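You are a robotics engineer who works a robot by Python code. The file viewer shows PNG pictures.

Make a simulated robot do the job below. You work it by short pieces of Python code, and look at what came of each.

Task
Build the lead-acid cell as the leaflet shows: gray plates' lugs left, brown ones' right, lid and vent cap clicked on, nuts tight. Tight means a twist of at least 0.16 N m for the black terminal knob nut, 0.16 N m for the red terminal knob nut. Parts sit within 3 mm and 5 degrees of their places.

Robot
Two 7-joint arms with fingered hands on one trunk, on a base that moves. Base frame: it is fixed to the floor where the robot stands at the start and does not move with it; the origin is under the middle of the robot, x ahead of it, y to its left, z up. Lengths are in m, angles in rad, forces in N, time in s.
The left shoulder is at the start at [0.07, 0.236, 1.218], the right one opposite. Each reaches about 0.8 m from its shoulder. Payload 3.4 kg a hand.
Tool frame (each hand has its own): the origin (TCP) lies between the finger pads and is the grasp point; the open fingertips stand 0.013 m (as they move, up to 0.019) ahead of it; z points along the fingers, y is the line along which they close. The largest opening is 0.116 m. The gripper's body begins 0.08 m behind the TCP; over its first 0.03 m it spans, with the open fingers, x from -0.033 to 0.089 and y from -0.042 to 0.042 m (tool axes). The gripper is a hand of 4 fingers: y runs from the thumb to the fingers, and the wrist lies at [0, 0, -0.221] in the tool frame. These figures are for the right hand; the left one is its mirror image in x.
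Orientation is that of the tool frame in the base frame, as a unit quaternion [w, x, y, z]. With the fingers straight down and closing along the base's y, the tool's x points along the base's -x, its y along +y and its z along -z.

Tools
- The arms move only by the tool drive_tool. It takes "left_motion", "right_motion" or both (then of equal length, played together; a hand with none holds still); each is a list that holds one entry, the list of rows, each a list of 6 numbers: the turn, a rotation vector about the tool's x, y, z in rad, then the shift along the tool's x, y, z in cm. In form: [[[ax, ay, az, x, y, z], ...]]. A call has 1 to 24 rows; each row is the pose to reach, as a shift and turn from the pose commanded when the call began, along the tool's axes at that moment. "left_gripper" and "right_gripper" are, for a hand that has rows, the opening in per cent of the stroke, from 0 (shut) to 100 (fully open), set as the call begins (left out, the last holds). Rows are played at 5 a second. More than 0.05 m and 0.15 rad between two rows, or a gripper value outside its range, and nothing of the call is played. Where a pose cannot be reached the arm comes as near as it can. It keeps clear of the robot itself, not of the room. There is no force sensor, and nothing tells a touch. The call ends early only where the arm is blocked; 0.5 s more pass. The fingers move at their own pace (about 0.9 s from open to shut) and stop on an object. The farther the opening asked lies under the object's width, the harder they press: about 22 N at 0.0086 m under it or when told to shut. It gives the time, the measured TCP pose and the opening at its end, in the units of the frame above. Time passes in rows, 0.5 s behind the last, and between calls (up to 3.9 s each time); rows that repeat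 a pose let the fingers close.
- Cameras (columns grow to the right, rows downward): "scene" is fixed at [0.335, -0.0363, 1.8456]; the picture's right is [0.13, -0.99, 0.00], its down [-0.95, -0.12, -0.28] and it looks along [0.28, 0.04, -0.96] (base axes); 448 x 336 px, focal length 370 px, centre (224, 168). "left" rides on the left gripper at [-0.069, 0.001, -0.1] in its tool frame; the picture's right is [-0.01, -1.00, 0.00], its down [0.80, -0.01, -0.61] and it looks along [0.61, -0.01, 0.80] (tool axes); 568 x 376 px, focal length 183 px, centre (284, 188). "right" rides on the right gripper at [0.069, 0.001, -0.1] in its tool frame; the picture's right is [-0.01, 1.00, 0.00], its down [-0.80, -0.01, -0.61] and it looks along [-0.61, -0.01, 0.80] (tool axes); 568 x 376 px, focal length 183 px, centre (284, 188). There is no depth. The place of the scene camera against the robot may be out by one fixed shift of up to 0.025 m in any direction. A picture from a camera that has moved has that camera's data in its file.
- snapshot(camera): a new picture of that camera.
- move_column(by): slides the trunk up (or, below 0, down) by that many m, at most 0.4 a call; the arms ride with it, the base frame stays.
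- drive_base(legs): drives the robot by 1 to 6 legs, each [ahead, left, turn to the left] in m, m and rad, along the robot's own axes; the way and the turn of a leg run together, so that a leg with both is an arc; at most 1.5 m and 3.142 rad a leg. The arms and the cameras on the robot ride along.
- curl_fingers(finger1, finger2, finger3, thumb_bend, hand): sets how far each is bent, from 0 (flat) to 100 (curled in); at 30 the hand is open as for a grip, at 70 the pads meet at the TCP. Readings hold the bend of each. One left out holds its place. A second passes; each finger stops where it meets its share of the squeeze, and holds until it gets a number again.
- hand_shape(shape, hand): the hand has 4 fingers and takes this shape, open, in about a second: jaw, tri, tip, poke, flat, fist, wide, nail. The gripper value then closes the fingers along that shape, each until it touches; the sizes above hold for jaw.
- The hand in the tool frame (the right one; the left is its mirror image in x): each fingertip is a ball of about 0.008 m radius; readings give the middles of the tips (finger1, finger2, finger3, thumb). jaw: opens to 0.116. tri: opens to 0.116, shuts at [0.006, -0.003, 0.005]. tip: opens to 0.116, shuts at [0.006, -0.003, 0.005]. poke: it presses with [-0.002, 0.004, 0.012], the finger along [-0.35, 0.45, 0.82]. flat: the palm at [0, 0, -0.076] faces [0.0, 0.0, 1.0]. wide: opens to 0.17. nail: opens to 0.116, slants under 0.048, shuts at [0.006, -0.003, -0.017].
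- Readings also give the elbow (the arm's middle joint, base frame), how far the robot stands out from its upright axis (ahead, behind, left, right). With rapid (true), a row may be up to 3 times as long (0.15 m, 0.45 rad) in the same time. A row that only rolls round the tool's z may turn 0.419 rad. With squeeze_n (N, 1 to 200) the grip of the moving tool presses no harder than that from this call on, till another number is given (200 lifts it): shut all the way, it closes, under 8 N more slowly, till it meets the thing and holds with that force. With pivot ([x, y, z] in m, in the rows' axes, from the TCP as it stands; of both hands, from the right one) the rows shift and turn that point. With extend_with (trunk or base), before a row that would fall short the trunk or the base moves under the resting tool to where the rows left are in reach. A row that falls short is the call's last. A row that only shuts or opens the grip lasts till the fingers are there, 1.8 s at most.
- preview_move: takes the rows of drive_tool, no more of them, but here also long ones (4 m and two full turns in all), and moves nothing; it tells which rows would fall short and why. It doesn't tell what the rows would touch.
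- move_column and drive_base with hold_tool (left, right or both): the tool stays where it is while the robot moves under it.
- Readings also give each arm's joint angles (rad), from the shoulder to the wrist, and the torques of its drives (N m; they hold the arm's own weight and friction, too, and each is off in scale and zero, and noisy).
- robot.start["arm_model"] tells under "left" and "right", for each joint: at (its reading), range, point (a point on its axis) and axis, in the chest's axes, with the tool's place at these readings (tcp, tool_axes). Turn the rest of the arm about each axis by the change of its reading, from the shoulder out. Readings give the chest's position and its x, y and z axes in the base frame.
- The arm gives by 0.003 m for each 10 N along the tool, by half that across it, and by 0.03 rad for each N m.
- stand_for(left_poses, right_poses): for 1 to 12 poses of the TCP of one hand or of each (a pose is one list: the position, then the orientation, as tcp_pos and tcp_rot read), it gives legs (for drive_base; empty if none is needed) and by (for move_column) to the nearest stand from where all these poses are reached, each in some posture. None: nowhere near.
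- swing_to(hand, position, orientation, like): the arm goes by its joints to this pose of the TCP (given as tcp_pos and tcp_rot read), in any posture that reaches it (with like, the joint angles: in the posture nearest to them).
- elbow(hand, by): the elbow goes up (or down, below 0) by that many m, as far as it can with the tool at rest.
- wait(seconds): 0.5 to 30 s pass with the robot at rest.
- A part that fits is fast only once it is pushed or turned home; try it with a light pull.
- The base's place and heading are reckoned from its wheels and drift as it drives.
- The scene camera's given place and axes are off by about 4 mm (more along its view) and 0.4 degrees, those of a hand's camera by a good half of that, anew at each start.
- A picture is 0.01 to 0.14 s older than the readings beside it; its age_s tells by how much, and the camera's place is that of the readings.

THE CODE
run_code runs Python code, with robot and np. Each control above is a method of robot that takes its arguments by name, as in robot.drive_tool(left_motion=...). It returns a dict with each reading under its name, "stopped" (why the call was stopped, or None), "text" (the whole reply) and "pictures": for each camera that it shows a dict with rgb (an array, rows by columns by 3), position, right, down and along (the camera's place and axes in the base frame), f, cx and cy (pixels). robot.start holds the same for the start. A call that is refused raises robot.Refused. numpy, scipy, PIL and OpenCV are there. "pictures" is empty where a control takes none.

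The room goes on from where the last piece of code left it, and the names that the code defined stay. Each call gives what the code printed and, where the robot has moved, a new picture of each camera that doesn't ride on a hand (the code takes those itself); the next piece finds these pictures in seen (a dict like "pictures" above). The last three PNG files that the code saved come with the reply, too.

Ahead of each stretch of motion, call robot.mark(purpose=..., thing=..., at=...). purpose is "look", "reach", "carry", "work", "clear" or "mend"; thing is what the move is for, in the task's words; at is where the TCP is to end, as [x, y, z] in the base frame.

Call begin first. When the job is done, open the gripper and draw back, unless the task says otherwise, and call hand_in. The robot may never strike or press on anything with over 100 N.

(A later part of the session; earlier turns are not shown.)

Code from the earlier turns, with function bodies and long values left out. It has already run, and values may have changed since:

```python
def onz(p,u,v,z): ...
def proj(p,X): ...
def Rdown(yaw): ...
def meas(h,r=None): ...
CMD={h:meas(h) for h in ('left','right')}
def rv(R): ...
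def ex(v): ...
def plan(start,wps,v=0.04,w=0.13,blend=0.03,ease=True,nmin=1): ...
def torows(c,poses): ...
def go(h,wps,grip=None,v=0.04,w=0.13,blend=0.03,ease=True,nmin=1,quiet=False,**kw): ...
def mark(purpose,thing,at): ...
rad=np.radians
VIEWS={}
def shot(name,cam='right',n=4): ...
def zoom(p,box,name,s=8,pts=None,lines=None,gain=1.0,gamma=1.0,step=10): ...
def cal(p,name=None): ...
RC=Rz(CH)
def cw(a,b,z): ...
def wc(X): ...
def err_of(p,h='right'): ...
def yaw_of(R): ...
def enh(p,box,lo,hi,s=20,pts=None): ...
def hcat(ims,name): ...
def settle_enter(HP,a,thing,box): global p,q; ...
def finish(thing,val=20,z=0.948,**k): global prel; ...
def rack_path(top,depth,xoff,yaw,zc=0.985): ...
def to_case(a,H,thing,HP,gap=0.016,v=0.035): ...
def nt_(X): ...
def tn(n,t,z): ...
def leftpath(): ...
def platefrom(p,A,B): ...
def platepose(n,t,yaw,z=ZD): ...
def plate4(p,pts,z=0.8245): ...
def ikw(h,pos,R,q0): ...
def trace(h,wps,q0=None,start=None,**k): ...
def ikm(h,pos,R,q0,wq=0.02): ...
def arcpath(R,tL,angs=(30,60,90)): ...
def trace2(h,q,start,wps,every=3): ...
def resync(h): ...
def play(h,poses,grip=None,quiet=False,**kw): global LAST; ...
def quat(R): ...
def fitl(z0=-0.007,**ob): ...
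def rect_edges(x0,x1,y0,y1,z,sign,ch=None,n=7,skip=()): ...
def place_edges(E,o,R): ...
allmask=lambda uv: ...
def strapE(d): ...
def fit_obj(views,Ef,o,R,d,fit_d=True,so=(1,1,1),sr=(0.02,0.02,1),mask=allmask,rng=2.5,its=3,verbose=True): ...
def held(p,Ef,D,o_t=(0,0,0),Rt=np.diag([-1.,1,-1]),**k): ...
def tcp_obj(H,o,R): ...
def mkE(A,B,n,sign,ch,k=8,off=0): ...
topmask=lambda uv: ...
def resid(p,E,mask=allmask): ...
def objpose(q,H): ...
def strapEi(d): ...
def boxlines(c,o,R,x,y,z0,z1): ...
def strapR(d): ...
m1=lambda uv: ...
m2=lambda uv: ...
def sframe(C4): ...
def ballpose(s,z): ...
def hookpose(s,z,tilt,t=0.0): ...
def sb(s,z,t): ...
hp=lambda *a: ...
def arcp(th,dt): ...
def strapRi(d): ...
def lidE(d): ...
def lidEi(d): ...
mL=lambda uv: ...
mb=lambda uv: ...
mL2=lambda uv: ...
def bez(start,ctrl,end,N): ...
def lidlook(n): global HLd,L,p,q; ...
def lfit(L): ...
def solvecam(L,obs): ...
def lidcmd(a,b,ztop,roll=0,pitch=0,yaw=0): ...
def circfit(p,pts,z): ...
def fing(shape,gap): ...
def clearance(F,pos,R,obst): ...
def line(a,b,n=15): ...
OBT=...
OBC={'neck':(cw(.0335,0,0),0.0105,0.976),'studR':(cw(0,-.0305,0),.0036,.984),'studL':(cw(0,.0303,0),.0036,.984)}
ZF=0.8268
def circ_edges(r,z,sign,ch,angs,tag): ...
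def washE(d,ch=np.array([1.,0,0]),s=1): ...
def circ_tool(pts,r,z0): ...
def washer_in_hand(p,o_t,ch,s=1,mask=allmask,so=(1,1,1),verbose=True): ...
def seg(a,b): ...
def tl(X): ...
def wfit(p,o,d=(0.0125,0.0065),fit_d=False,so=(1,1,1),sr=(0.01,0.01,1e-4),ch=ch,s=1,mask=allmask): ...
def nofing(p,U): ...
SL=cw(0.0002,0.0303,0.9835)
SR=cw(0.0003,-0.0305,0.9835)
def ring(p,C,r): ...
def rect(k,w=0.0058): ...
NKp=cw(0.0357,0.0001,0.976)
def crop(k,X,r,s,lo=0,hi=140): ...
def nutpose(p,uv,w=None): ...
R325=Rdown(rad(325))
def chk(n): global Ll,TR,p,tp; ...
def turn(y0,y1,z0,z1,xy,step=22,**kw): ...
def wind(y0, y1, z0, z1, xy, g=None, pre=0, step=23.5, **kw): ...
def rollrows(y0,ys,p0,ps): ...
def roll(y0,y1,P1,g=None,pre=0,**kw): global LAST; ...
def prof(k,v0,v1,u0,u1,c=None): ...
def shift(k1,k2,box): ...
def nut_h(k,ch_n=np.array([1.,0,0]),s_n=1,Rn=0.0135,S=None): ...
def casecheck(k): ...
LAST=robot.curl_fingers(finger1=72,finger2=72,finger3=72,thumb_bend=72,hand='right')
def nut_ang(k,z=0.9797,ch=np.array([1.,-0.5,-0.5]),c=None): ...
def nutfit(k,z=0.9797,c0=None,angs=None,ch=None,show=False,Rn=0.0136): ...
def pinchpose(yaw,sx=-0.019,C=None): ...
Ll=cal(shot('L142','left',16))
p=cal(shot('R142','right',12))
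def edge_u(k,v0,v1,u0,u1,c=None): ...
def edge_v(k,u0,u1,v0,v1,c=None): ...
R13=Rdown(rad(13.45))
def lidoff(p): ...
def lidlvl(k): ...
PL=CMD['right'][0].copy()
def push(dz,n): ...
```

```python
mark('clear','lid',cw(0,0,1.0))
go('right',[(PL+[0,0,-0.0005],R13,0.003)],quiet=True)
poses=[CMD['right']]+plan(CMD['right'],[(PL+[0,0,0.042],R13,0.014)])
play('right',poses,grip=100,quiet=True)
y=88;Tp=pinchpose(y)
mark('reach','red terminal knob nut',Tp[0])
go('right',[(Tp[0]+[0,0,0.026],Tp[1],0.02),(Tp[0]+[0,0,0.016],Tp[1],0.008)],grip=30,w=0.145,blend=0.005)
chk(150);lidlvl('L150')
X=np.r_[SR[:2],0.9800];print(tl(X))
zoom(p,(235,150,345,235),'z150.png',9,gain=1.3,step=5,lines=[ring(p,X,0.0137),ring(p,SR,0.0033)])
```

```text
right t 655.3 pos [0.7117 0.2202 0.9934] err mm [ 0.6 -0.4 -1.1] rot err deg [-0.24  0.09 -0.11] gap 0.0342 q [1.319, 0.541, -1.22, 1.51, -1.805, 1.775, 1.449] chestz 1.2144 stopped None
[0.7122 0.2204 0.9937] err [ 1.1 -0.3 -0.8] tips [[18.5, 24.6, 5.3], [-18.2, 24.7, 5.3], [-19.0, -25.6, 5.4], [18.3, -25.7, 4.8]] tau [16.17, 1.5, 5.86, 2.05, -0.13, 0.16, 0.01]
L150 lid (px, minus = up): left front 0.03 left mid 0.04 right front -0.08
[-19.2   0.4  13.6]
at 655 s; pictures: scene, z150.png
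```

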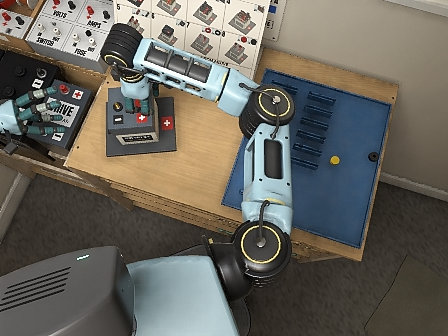

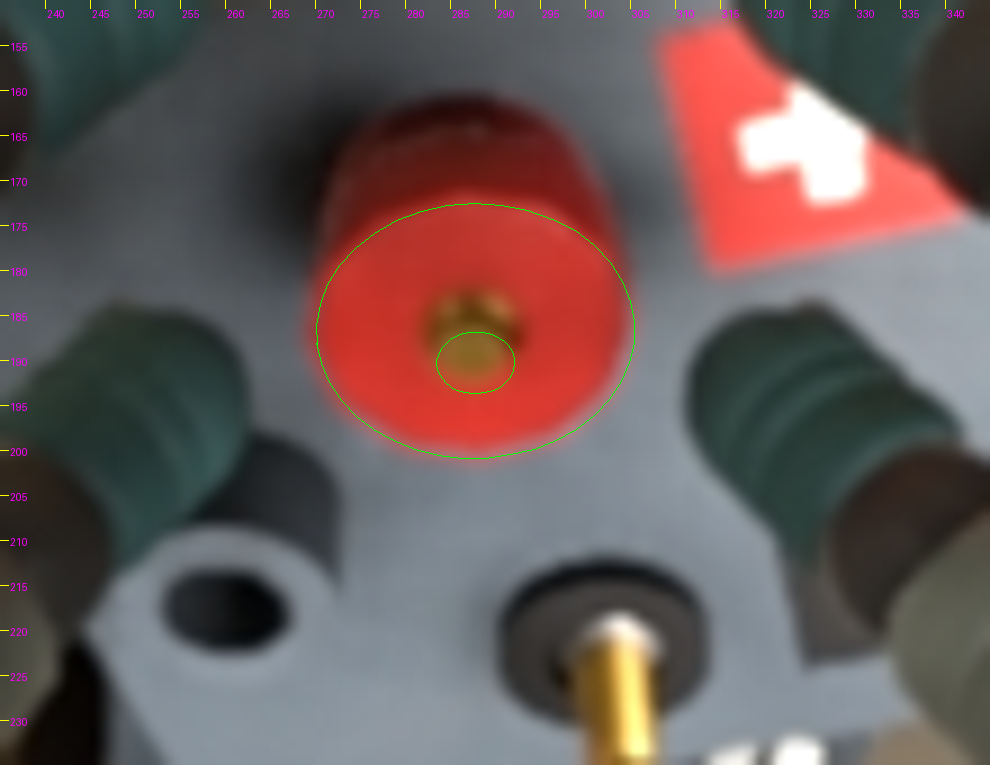

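```python
def arm_axes(h='right'):
    m=robot.start['arm_model'][h];q=np.array(LAST[h+'_joint angles']);C=np.array(LAST['chest position']);A=np.array(LAST['chest axes']).T
    Rm=np.eye(3);t=np.zeros(3);out=[]
    for i in range(7):
        ax=Rm@np.array(m['axis'][i]);pt=Rm@np.array(m['point'][i])+t;out.append((C+A@pt,A@ax))
        Ri=ex(ax*(q[i]-m['at'][i]));Rm=Ri@Rm;t=Ri@(t-pt)+pt
    return out,C+A@(Rm@np.array(m['tcp'])+t)
def twist(C,base=(0.0,0.17,0.0)):
    ax,tcp=arm_axes();C=np.array(C)+tcp-np.array(LAST['right_tcp_pos']);tau=np.array(LAST['right_joint torques'][4:])-base
    M=np.array([[np.cross(C-pt,[1,0,0])@a,np.cross(C-pt,[0,1,0])@a,a[2]] for pt,a in ax[4:]])
    w=np.linalg.solve(M,tau);print('   hand pushes Fx %.1f Fy %.1f N, clockwise twist %.3f N m'%(w[0],w[1],-w[2]));return -w[2]
CN=np.array([0.7116,0.2394,0.9788])
Tp=pinchpose(y)
go('right',[(Tp[0],Tp[1],0.005)],quiet=True)
chk(151);print(tl(np.r_[SR[:2],0.98]));twist(np.r_[SR[:2],0.974])
nutfit('R151',z=0.980,c0=tuple(proj(p,np.r_[SR[:2],0.980])),angs=np.arange(-180,180,4))
mark('work','red terminal knob nut',pinchpose(40)[0])
play('right',[CMD['right']]*2,grip=0,quiet=True)
chk(152);twist(np.r_[SR[:2],0.974]);lidlvl('L152')
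hcat([enh(VIEWS[k],(245,165,335,230),0,200,8) for k in ('R151','R152')],'z152.png')
```

```text
[0.713  0.2212 0.9784] err [ 2.   0.8 -0.4] tips [[18.5, 24.6, 5.3], [-18.2, 24.7, 5.3], [-19.0, -25.6, 5.4], [18.3, -25.7, 4.8]] tau [16.38, 0.14, 6.19, 1.44, -0.04, 0.13, -0.05]
[-18.2   1.2  -1.6]
   hand pushes Fx 0.2 Fy 0.1 N, clockwise twist -0.054 N m
R151 yaw 87.9 world phase 3.2 in hand 5.3 R 13.56 c [  1.  -30.1] cost 0.48
[0.7129 0.2214 0.9782] err [ 2.   0.9 -0.6] tips [[19.2, 6.1, 4.0], [-18.6, 17.8, 4.6], [-18.5, -17.9, 4.0], [19.2, -3.2, 2.7]] tau [17.6, 0.61, 6.79, 1.57, -0.1, 0.18, -0.05]
   hand pushes Fx 0.5 Fy -0.1 N, clockwise twist -0.059 N m
L152 lid (px, minus = up): left front -0.00 left mid 0.05 right front -0.11
at 661 s; pictures: scene, z152.png
```

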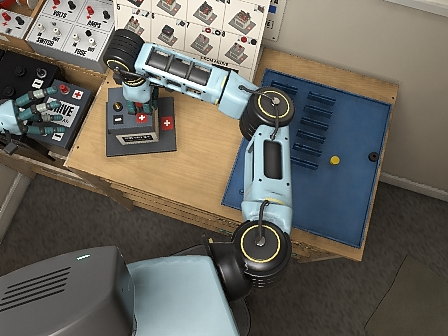

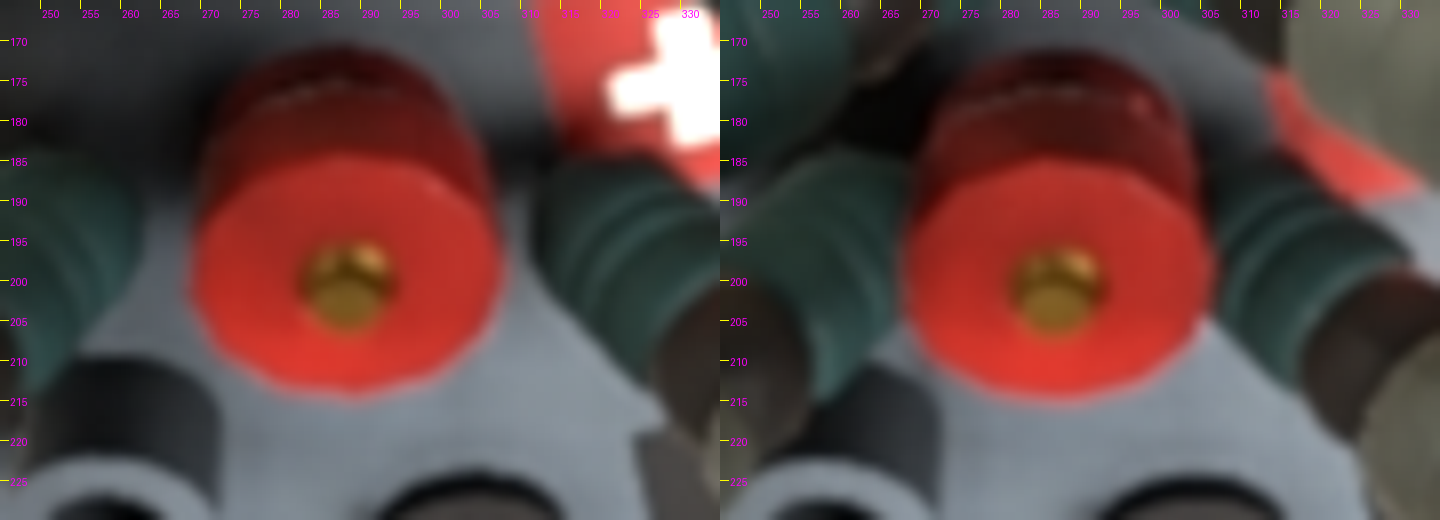

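```python
def pturn(y0,y1,sx=-0.019,C=None,step=6):
    n=int(np.ceil(abs(y1-y0)/step));return play('right',[pinchpose(y0+(y1-y0)*(i+1)/n,sx,C) for i in range(n)],quiet=True)
def pstep(d,n,S=SR,sx=-0.019,z=0.980):
    global y
    pturn(y,y-d,sx);y-=d;chk(n);t=twist(np.r_[S[:2],0.974]);lidlvl('L%s'%n);return t
pstep(12,153);pstep(12,154)
hcat([enh(VIEWS[k],(255,175,320,225),0,200,8) for k in ('R152','R153','R154')],'z154.png')
for k in ('R152','R153','R154'):nutfit(k,z=0.980,c0=tuple(proj(cal(VIEWS[k]),np.r_[SR[:2],0.980])),angs=np.r_[np.arange(-50,51,3),np.arange(130,231,3)])
```

```text
[0.7074 0.2222 0.9773] err [ 0.4  1.3 -1.5] tips [[19.2, 6.1, 4.0], [-18.6, 17.8, 4.6], [-18.5, -17.9, 4.0], [19.2, -3.2, 2.7]] tau [15.96, 0.91, 6.46, 1.99, 0.39, 0.48, 0.18]
   hand pushes Fx -2.1 Fy -1.1 N, clockwise twist 0.210 N m
L153 lid (px, minus = up): left front 0.05 left mid -0.04 right front -0.17
[0.7035 0.2224 0.9777] err [ 0.2  0.1 -1.1] tips [[19.2, 6.1, 4.0], [-18.6, 17.8, 4.6], [-18.5, -17.9, 4.0], [19.2, -3.2, 2.7]] tau [14.85, 1.06, 5.69, 1.82, 0.27, 0.22, 0.34]
   hand pushes Fx -1.5 Fy -0.0 N, clockwise twist 0.366 N m
L154 lid (px, minus = up): left front -0.02 left mid 0.09 right front -0.13
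R152 yaw 87.9 world phase 3.1 in hand 5.2 R 13.54 c [  1.8 -29.9] cost 0.23
R153 yaw 76.3 world phase 28.1 in hand 11.8 R 13.51 c [  0.3 -29.4] cost 0.44
R154 yaw 64.7 world phase 23.7 in hand 18.9 R 13.48 c [  0.1 -29.5] cost 0.64
at 668 s; pictures: scene, z154.png
```

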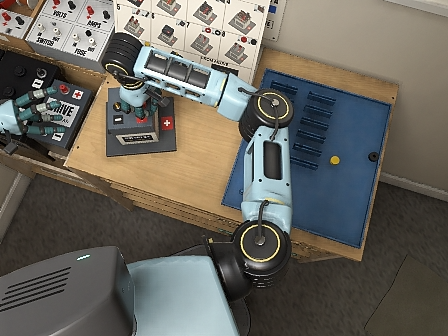

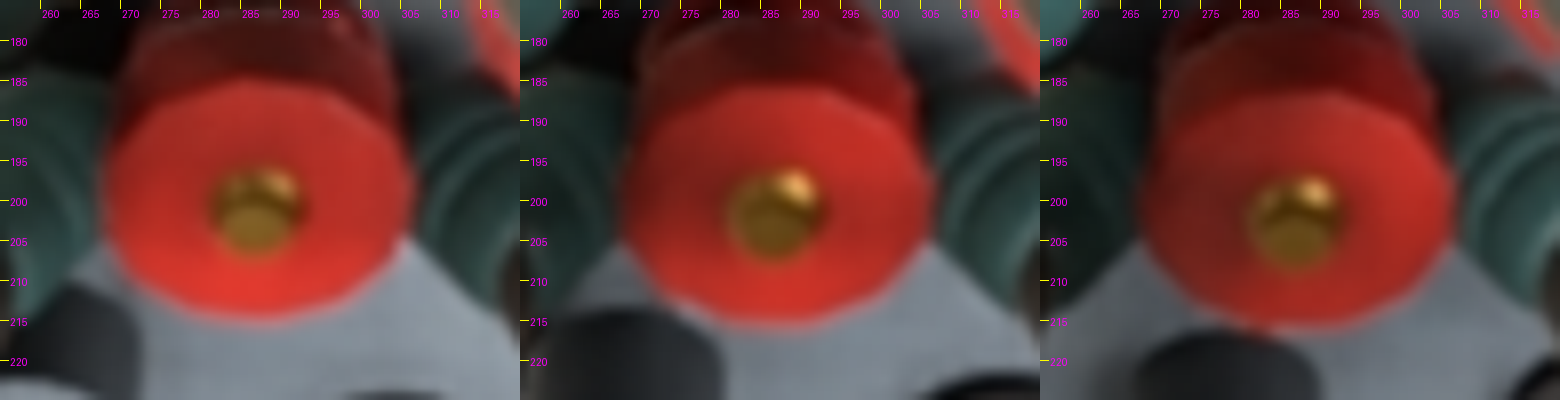

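```python
pstep(-9,155)
nutfit('R155',z=0.980,c0=tuple(proj(p,np.r_[SR[:2],0.980])),angs=np.r_[np.arange(-50,51,3),np.arange(130,231,3)])
```

```text
[0.7072 0.2212 0.9771] err [ 1.1 -0.  -1.7] tips [[19.2, 6.1, 4.0], [-18.6, 17.8, 4.6], [-18.5, -17.9, 4.0], [19.2, -3.2, 2.7]] tau [17.78, 0.55, 6.15, 1.48, -0.09, 0.26, -0.04]
   hand pushes Fx 0.4 Fy -0.5 N, clockwise twist -0.049 N m
L155 lid (px, minus = up): left front -0.02 left mid -0.01 right front -0.15
R155 yaw 72.9 world phase 25.2 in hand 12.4 R 13.36 c [  0.7 -30.6] cost 0.69
at 673 s; pictures: scene
```

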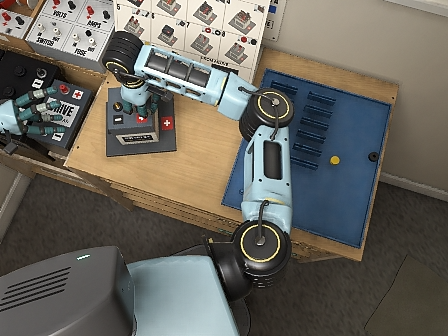

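```python
P0=CMD['right'][0].copy();Rc=CMD['right'][1]
mark('clear','red terminal knob nut',P0+[0,0,0.028])
play('right',[CMD['right']]+plan(CMD['right'],[(P0+[0,0,0.028],Rc,0.012)]),grip=30,quiet=True)
NB=np.array([0.7059,-0.4063,0.843]);R170=Rdown(rad(170.3))
PA=NB+R170@[0,-0.0066,0];PA[2]=0.868
P0=CMD['right'][0].copy()
poses=bez(CMD['right'],[P0+[0,-0.06,0.03],[0.72,-0.25,1.0],PA+[0,0,0.07]],(PA,R170),24)
print(max(np.linalg.norm(np.diff([x[0] for x in poses],axis=0),axis=1)),max(np.linalg.norm(rv(a[1].T@b[1])) for a,b in zip(poses[:-1],poses[1:])),min(float(clearance(fing('jaw',34),x[0],x[1],OBT)[0]) for x in poses[12:]))
mark('reach','black terminal knob nut',NB)
t=robot.preview_move(right_motion=[torows(CMD['right'],poses)])['text'];print(t.split('\n')[0])
if 'every row is in reach' in t:
    play('right',poses,grip=20)
    chk(156);lidlvl('L156')
    hcat([enh(p,(235,110,345,200),0,130,8),enh(Ll,(235,50,290,125),0,220,9)],'z156.png')
```

```text
0.043446734475005126 0.11083013976719872 15.9
every row is in reach
right t 681.5 pos [ 0.7043 -0.3988  0.8678] err mm [-2.7  1.  -0.2] rot err deg [-0.43  0.38 -0.4 ] gap 0.0248 q [1.065, 1.906, -1.686, 1.401, -1.281, 1.026, -1.484] chestz 1.2149 stopped None
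[ 0.7049 -0.3981  0.8682] err [-2.1  1.7  0.2] tips [[19.0, 20.2, 4.5], [-19.2, 20.5, 3.4], [-19.8, -20.1, 4.4], [18.6, -20.4, 4.3]] tau [0.24, 7.33, 5.33, -1.6, -0.03, 0.23, -0.01]
L156 lid (px, minus = up): left front 0.25 left mid -0.11 right front -0.16
at 681 s; pictures: scene, z156.png
```

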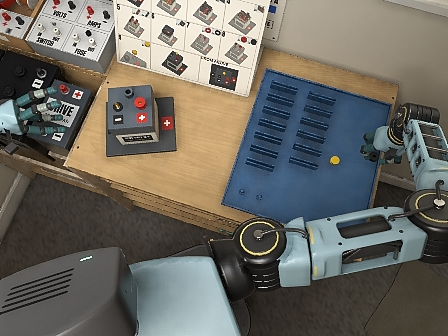

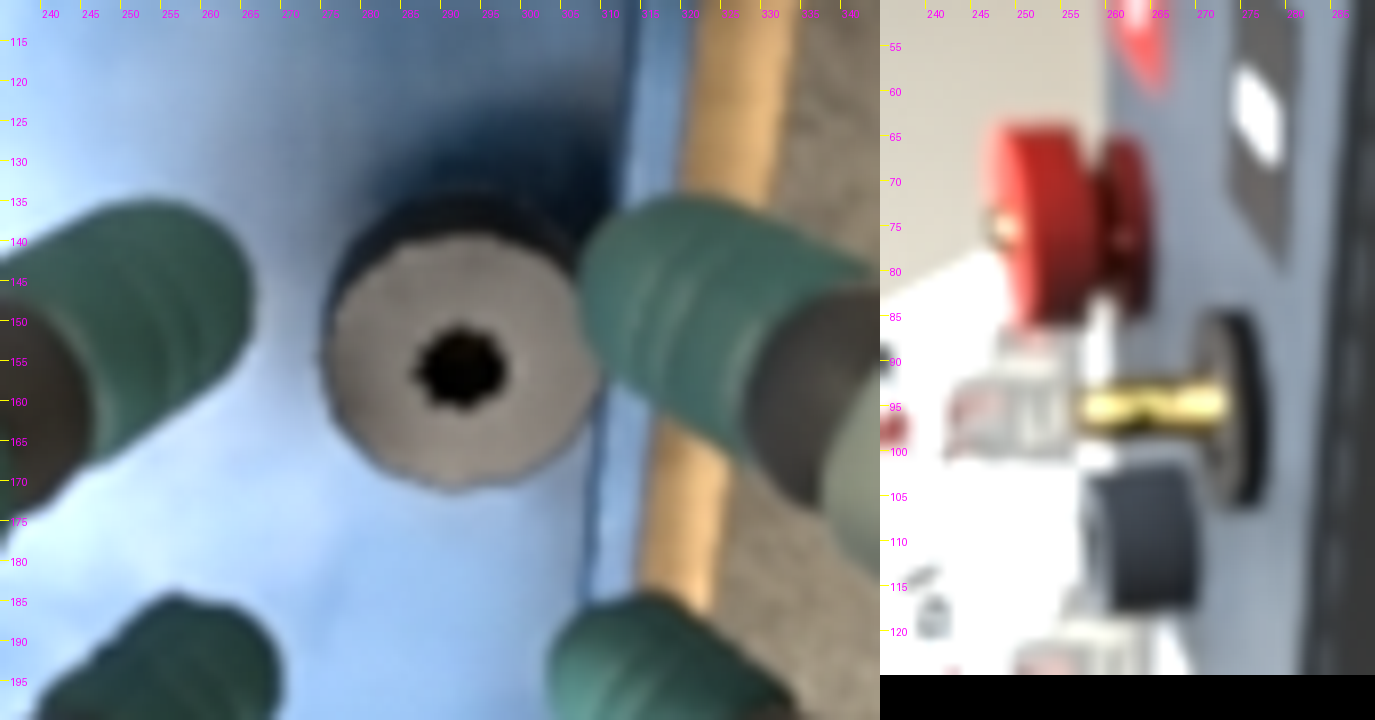

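```python
NB=onz(p,292.6,155.9,0.843);print(NB,tl(NB))
for u,v in ((314.3,120),(309.6,178),(321,120),(315.2,178)):print(tl(onz(p,u,v,0.835)))
print('floor line',tl(onz(p,312.6,125,ZF)),tl(onz(p,308.3,178,ZF)))
```

```text
[ 0.7061 -0.4025  0.843 ] [ 2.1  4.  25.2]
[26.1 19.2 33.1]
[-23.8  19.7  33.4]
[26.1 23.9 33.2]
[-23.8  24.6  33.5]
floor line [19.9 19.5 41.4] [-29.3  19.8  41.7]
at 681 s; pictures: none, as the robot has not moved
```

```python
P0=CMD['right'][0].copy();R170c=ex(-err_of(p)[1]*[1,1,0])@R170
def at(dx,dy,z): return np.r_[(P0+R170@[dx,dy,0])[:2],z]
mark('reach','black terminal knob nut',at(0.002,-0.0065,0.8425))
go('right',[(at(0.002,0.0007,0.856),R170c,0.007),(at(0.002,0.0005,0.8505),R170c,0.004),(at(0.002,-0.0035,0.8462),R170c,0.003),(at(0.002,-0.0068,0.8422),R170c,0.003)],grip=14,blend=0.002)
p=cal(shot('R157','right',8));tp,TR=p['te'];print(tp,err_of(p),p['tips'])
hcat([enh(p,(235,120,345,215),0,130,9,pts=[proj(p,tp+TR@[0,0,tp[2]-0.843])])],'z157.png')
```

```text
right t 683.6 pos [ 0.7089 -0.3938  0.8412] err mm [-1.2 -0.4 -1. ] rot err deg [ 0.01  0.48 -0.28] gap 0.0152 q [1.052, 1.847, -1.747, 1.365, -1.239, 0.949, -1.496] chestz 1.2149 stopped None
[ 0.7094 -0.393   0.842 ] (array([-0.0007,  0.0004, -0.0002]), array([ 0.0011,  0.0091, -0.0053])) [[ 0.0189  0.0166  0.0054]
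 [-0.019   0.016   0.005 ]
 [-0.0196 -0.0158  0.0046]
 [ 0.0198 -0.0159  0.005 ]]
at 684 s; pictures: scene, z157.png
```

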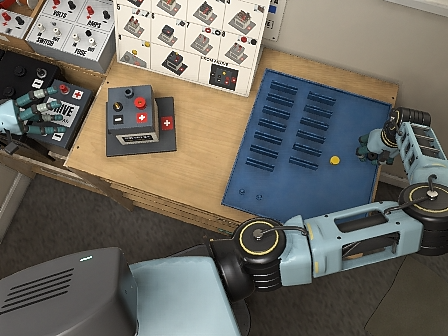

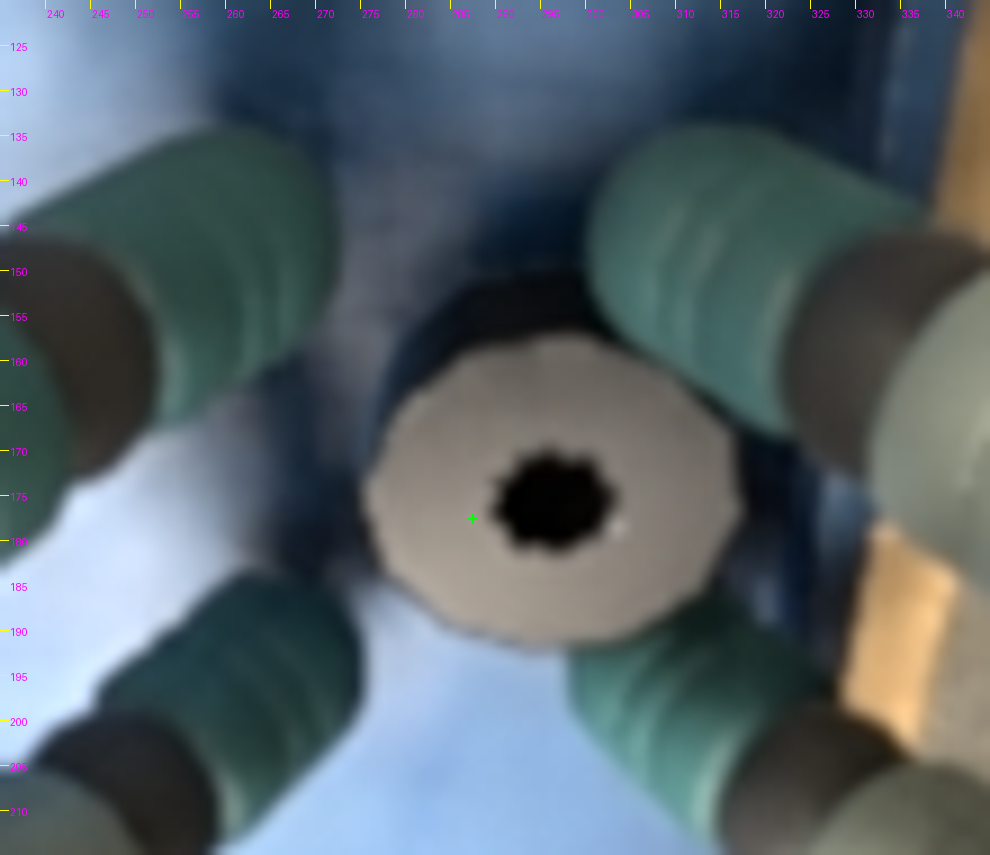

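```python
print(circ_tool([(275,175),(278.8,165.3),(287,158.8),(298,157),(316,167.7),(317.8,176.7),(314,185),(305,190.7),(294,192.3),(284,189.8),(277,183.5)],0.01395,0.0))
P0=CMD['right'][0].copy()+R170@[0,0.001,0.0022]
go('right',[(P0,R170c,0.002)],ease=False,quiet=True)
mark('carry','black terminal knob nut',np.r_[SL[:2],0.99])
poses=[(P0,R170c)]*5+plan((P0,R170c),[(P0+[0.0,0.001,0.014],R170c,0.006),(P0+[0.0,0.012,0.036],R170c,0.010)],blend=0.006)
play('right',poses,grip=0,squeeze_n=7)
p=cal(shot('R158','right',8));tp,TR=p['te'];print(tp,p['tips'],LAST['right_bend'])
hcat([enh(p,(245,125,335,215),0,160,10)],'z158.png')
```

```text
(array([0.0003, 0.0057, 0.0004]), array([-0.01, -0.09,  0.1 , -0.08, -0.2 ,  0.15,  0.29, -0.15, -0.28,  0.05,  0.2 ]))
right t 687.4 pos [ 0.7074 -0.3824  0.8767] err mm [-2.6  0.   0.7] rot err deg [ 0.01  0.48 -0.17] gap 0.0 q [1.112, 1.923, -1.682, 1.466, -1.326, 1.052, -1.424] chestz 1.2165 stopped None
[ 0.7085 -0.3819  0.8762] [[ 0.0187  0.004   0.0043]
 [-0.019   0.0012  0.0034]
 [-0.0194 -0.0046  0.0042]
 [ 0.02   -0.0019  0.0039]] [72.0, 72.0, 72.0, 70.0]
at 687 s; pictures: scene, z158.png
```

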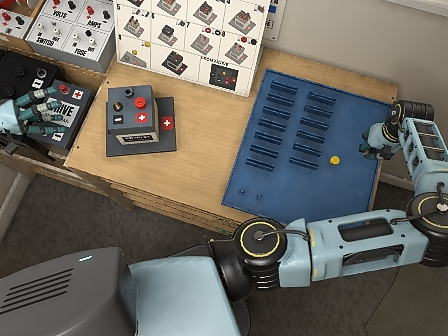

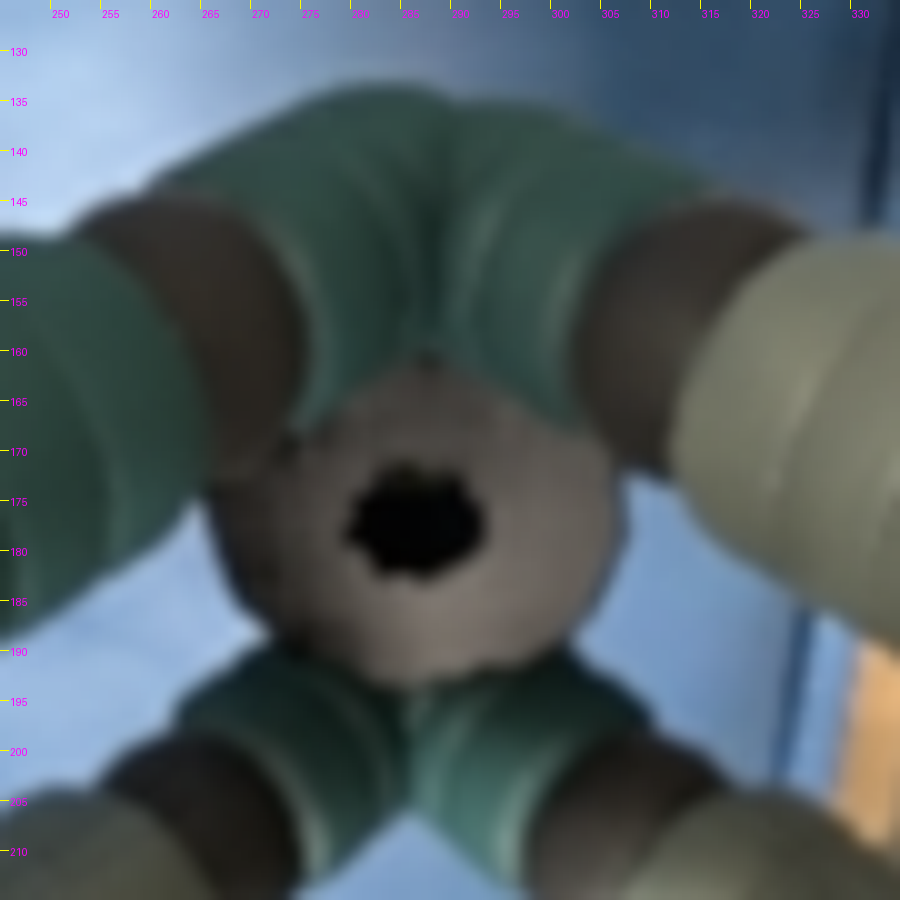

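```python
P0=CMD['right'][0];M=np.array([0.675,0.09,0.922]);RM=Rdown(rad(240))
poses=bez(CMD['right'],[P0+[0,0.04,0.035],[0.68,-0.1,0.915]],(M,RM),22)
print(max(np.linalg.norm(np.diff([x[0] for x in poses],axis=0),axis=1)),min(float(clearance(fing('jaw',0),x[0],x[1],OBT)[0]) for x in poses))
play('right',poses)
p=cal(shot('R159','right',8));tp,TR=p['te'];print(tp,p['tips'])
hcat([enh(VIEWS['R158'],(255,150,320,205),0,160,10),enh(p,(255,150,320,205),0,160,10)],'z159.png')
```

```text
0.034067107594982285 24.3
right t 692.8 pos [0.6741 0.0911 0.9224] err mm [-0.9  1.1  0.4] rot err deg [-0.1  -0.06 -0.25] gap 0.0 q [1.192, 1.047, -1.372, 1.998, -1.798, 1.531, -1.169] chestz 1.2171 stopped None
[0.6747 0.0921 0.9221] [[ 0.0187  0.004   0.0043]
 [-0.019   0.0012  0.0034]
 [-0.0194 -0.0046  0.0042]
 [ 0.02   -0.0019  0.0039]]
at 693 s; pictures: scene, z159.png
```

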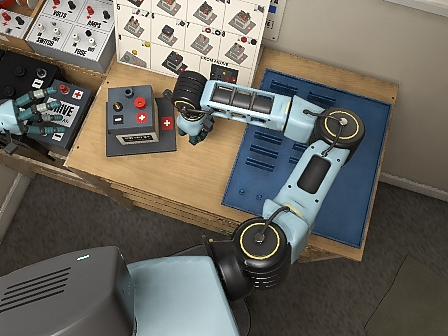

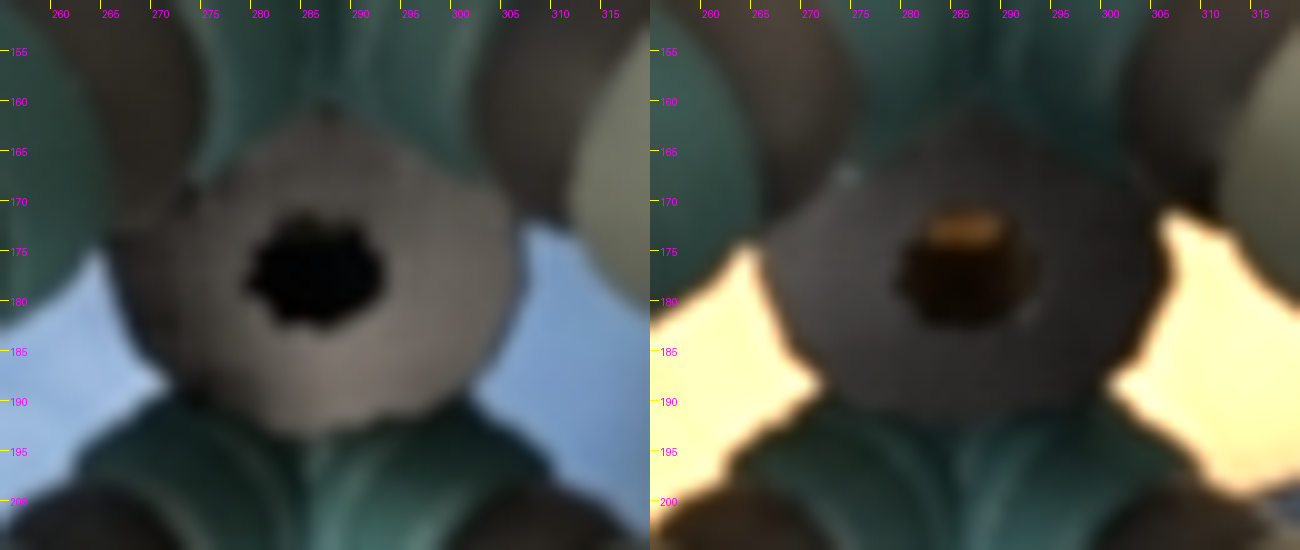

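```python
lp,lR=meas('left');tips=lp+np.array(LAST['left_fingertips'])@lR.T
print('left tips from left stud axis',np.round(np.linalg.norm(tips[:,:2]-SL[:2],axis=1),3),np.round(tips[:,2],3))
T=SL.copy();T[2]=1.006;T[:2]+=[-0.0006,-0.0010]
P0=CMD['right'][0]
poses=bez(CMD['right'],[P0+[0.005,0.04,0.11],T+[0,-0.02,0.05]],(T,R325),19)
OBC['nutR']=(SR[:2],0.0145,0.9835)
print(max(np.linalg.norm(rv(a[1].T@b[1])) for a,b in zip(poses[:-1],poses[1:])),[ (round(float(wc(x[0])[1]),3),round(float(x[0][2]),3)) for x in poses[6:]])
t=robot.preview_move(right_motion=[torows(CMD['right'],poses)])['text'];print(t.split('\n')[0])
if 'every row is in reach' in t and np.linalg.norm(tips[:,:2]-SL[:2],axis=1).min()>0.105:
    play('right',poses)
    chk(160)
    print('SL in tool',tl(SL))
    zoom(p,(130,30,400,215),'z160a.png',5,gain=1.3,step=10,lines=[ring(p,NKp,0.012),ring(p,SR,0.0035),ring(p,SL-[0,0,0.0235],0.0128),[proj(p,cw(a,b,0.96)) for a,b in ((-0.0472,0.0173),(-0.021,0.0173),(-0.021,0.0435),(-0.0472,0.0435),(-0.0472,0.0173))]])
    hcat([enh(Ll,(222,65,285,120),0,220,15)],'z160.png')
```

```text
left tips from left stud axis [0.114 0.12  0.16  0.155] [1.057 1.058 0.931 0.932]
0.12250892517389571 [(-0.126, 0.986), (-0.111, 0.999), (-0.093, 1.01), (-0.075, 1.019), (-0.056, 1.026), (-0.037, 1.03), (-0.019, 1.031), (-0.002, 1.029), (0.011, 1.025), (0.02, 1.019), (0.026, 1.012), (0.029, 1.008), (0.029, 1.006)]
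every row is in reach
right t 697.8 pos [0.6992 0.2984 1.0049] err mm [ 1.6  0.8 -1.1] rot err deg [ 0.07  0.22 -0.02] gap 0.0 q [1.473, 0.284, -1.382, 1.222, -1.712, 1.686, -2.674] chestz 1.2183 stopped None
[0.6986 0.2993 1.0052] err [ 0.9  1.7 -0.8] tips [[18.7, 4.0, 4.3], [-19.0, 1.2, 3.4], [-19.4, -4.6, 4.2], [20.0, -1.9, 3.9]] tau [18.39, 0.54, 6.02, 1.24, 0.04, 0.24, -0.01]
SL in tool [-0.2 -0.7 21.7]
at 698 s; pictures: scene, z160a.png, z160.png
```

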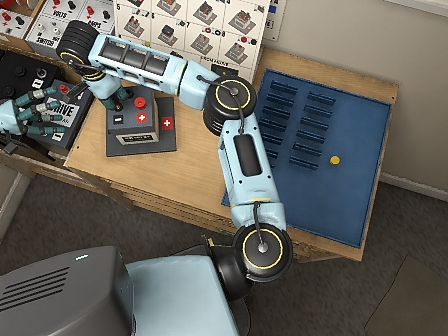

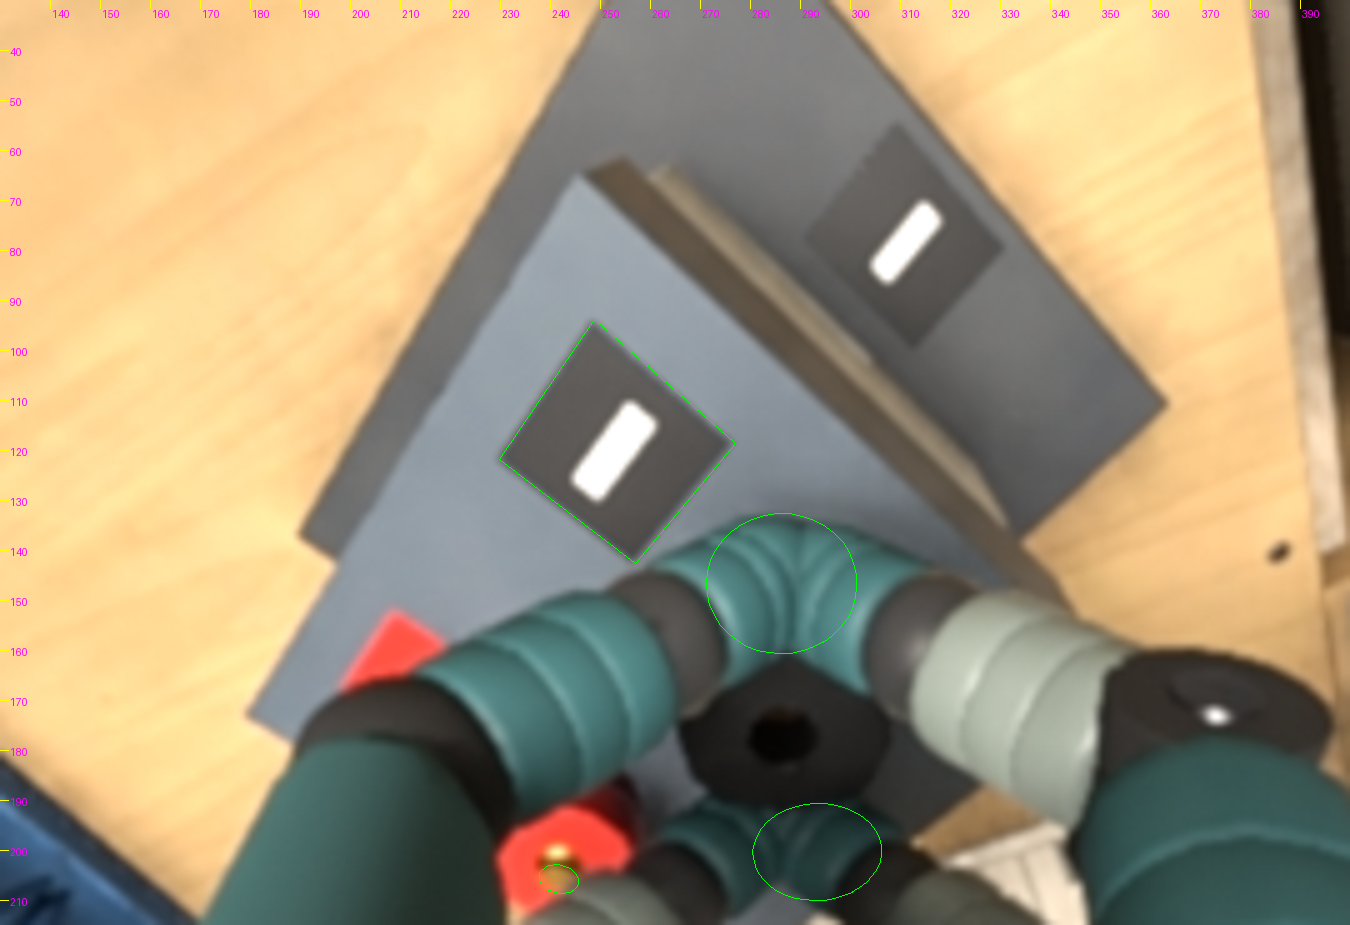

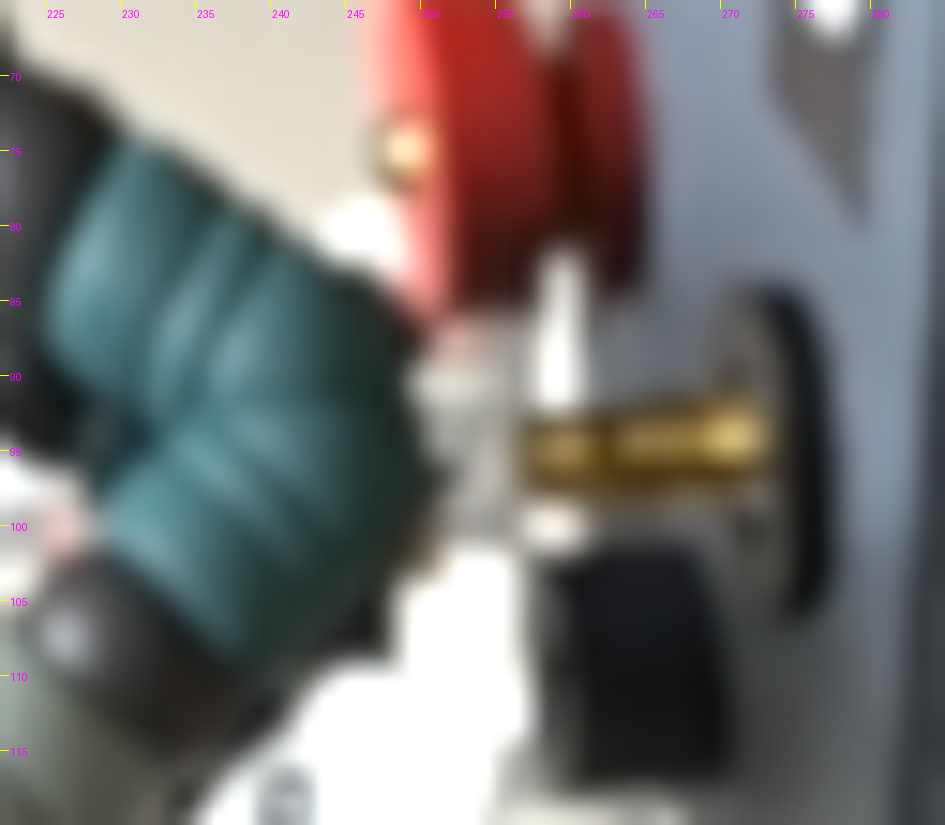

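```python
q=cal(VIEWS['R143'])
zoom(q,(305,140,350,190),'z161a.png',14,gain=1.5,step=5,lines=[ring(q,SL,0.0033),ring(q,cw(0,0.0303,0.9645),0.0128)])
print('minus corners in R143',[np.round(wc(onz(q,u,v,0.9607))*1e3,1)[:2] for u,v in ((315.2,89.3),(359.8,89.2),(350.8,132.5),(311.5,132.6))])
print('stud',np.round(wc(onz(q,331.7,176.3,0.9835))*1e3,1))
off=np.array([257.3,95.2])-proj(Ll,SL);print('side offset',off)
Cn=tp+TR@[0,-0.0006,0.0107]
Ls=[[u+off for u in ring(Ll,Cn,0.0137)],[u+off for u in ring(Ll,tp+TR@[0,-0.0006,0.0157],0.008)],[u+off for u in ring(Ll,SL,0.004)],[u+off for u in ring(Ll,SL-[0,0,0.019],0.0128)]]
zoom(Ll,(230,75,285,120),'z161b.png',18,step=5,lines=Ls)
```

```text
minus corners in R143 [array([-48.2,  17.4]), array([-48.1,  43.2]), array([-22.4,  43.4]), array([-22.4,  17.3])]
stud [ -2.6  29.2 983.5]
side offset [ 0.3674 -3.1461]
at 698 s; pictures: z161a.png, z161b.png
```

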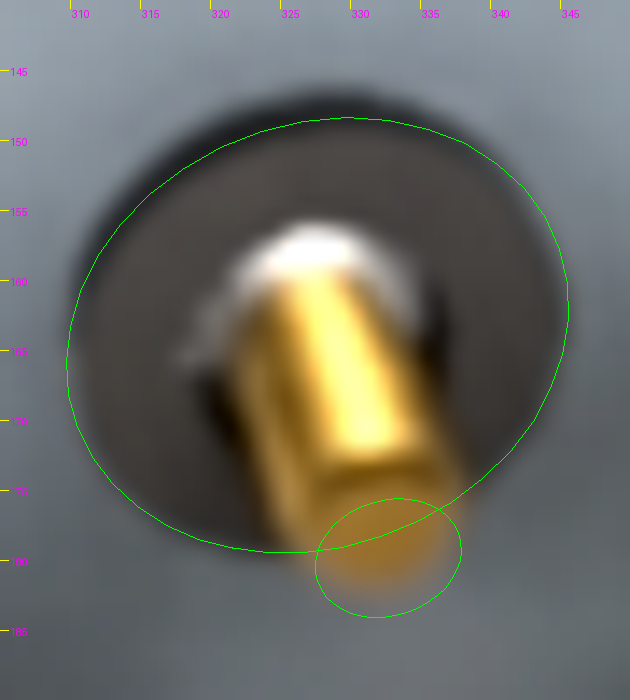

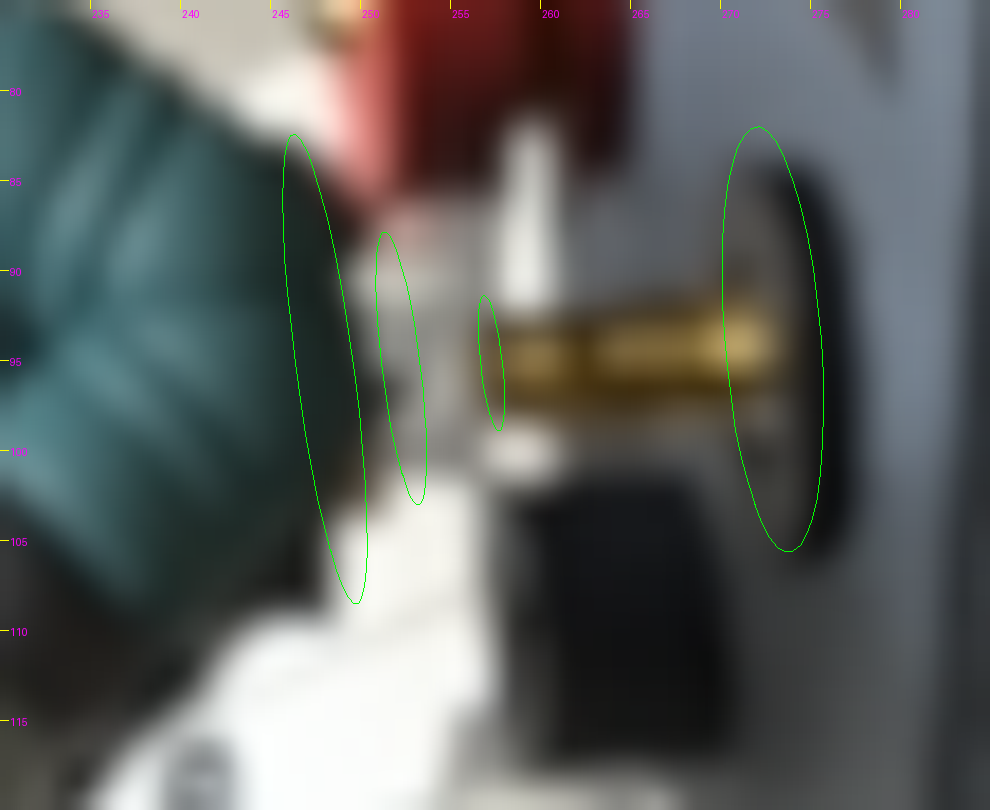

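```python
d=RC@np.array([-0.0004,-0.0006,0]) if np.shape(RC)==(3,3) else None
P0=CMD['right'][0].copy()+d
mark('carry','black terminal knob nut',np.r_[P0[:2],0.984])
go('right',[(np.r_[P0[:2],1.001],R325,0.003),(np.r_[P0[:2],0.993],R325,0.002)],blend=0.001)
chk(161)
hcat([enh(p,(255,140,320,205),0,160,10),enh(Ll,(230,70,285,120),0,220,13)],'z161.png')
```

```text
right t 699.8 pos [0.6969 0.2974 0.9923] err mm [-0.5  0.5 -0.7] rot err deg [ 0.07  0.22 -0.02] gap 0.0 q [1.454, 0.291, -1.395, 1.232, -1.724, 1.665, -2.67] chestz 1.2183 stopped None
[0.6974 0.2978 0.9922] err [-0.   0.9 -0.8] tips [[18.7, 4.0, 4.3], [-19.0, 1.2, 3.4], [-19.4, -4.6, 4.2], [20.0, -1.9, 3.9]] tau [17.71, -0.12, 5.96, 0.67, 0.01, 0.1, -0.07]
at 700 s; pictures: scene, z161.png
```

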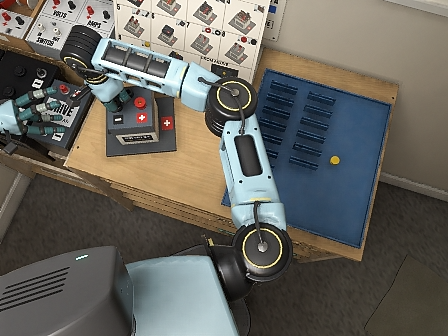

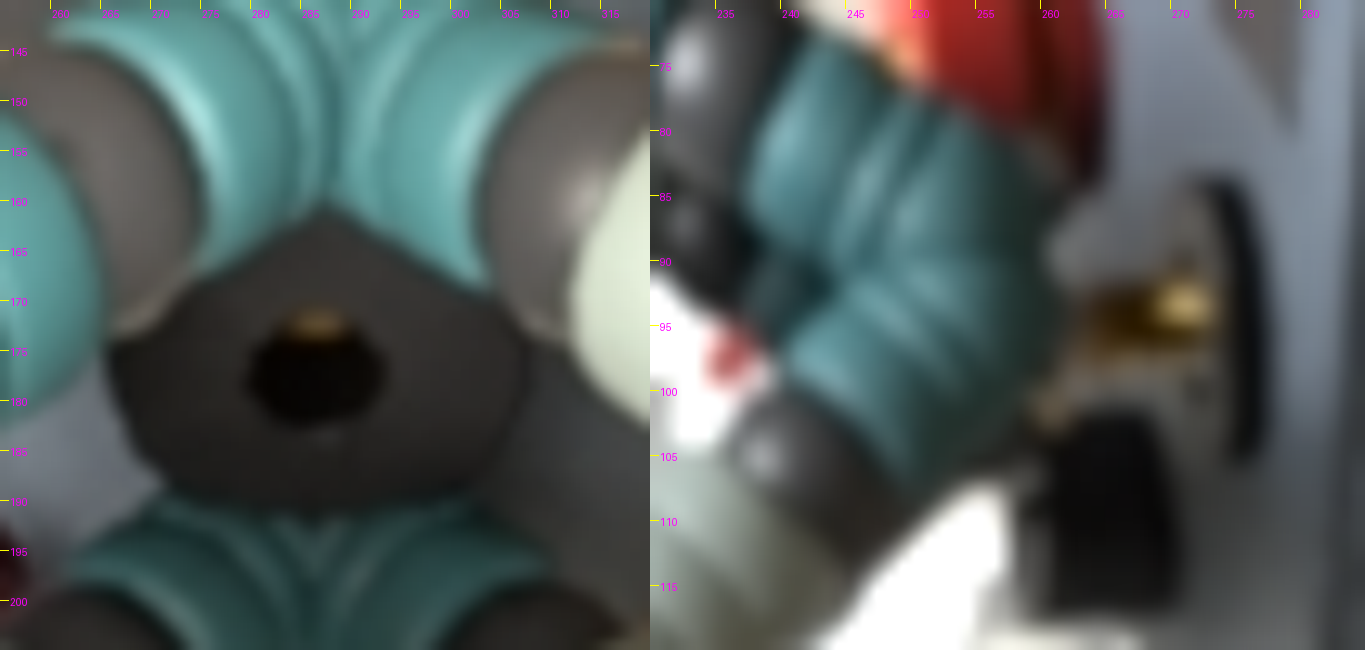

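```python
XL=np.array([0.6977,0.2972])
go('right',[(np.r_[XL,0.9828],R325,0.003)],quiet=True)
chk(162)
mark('work','black terminal knob nut',np.r_[XL,0.982])
roll(325,5,np.r_[XL,0.9818])
chk(163);lidlvl('L163')
hcat([enh(VIEWS['R162'],(255,150,320,205),0,160,8),enh(p,(255,150,320,205),0,160,8),enh(Ll,(240,70,285,120),0,220,9)],'z163.png')
```

```text
[0.6977 0.2975 0.9838] err [0.  0.3 1. ] tips [[18.7, 4.0, 4.3], [-19.0, 1.2, 3.4], [-19.4, -4.6, 4.2], [20.0, -1.9, 3.9]] tau [16.18, 0.28, 4.93, 0.59, -0.12, 0.27, -0.04]
right t 704.6 pos [0.6989 0.2975 0.9812] err mm [ 1.2  0.3 -0.6] rot err deg [-0.01  0.23 -0.19] gap 0.0 q [1.25, 0.225, -1.094, 1.222, -2.014, 1.817, 2.857] chestz 1.2166 stopped None
[0.6987 0.2978 0.9817] err [ 1.   0.6 -0.1] tips [[18.7, 4.0, 4.3], [-19.6, 2.4, 4.0], [-18.9, -3.4, 4.2], [20.2, -2.7, 4.4]] tau [14.86, -0.33, 4.37, 1.85, -0.04, 0.18, -0.01]
L163 lid (px, minus = up): left front 0.02 left mid 0.08 right front 0.10
at 705 s; pictures: scene, z163.png
```

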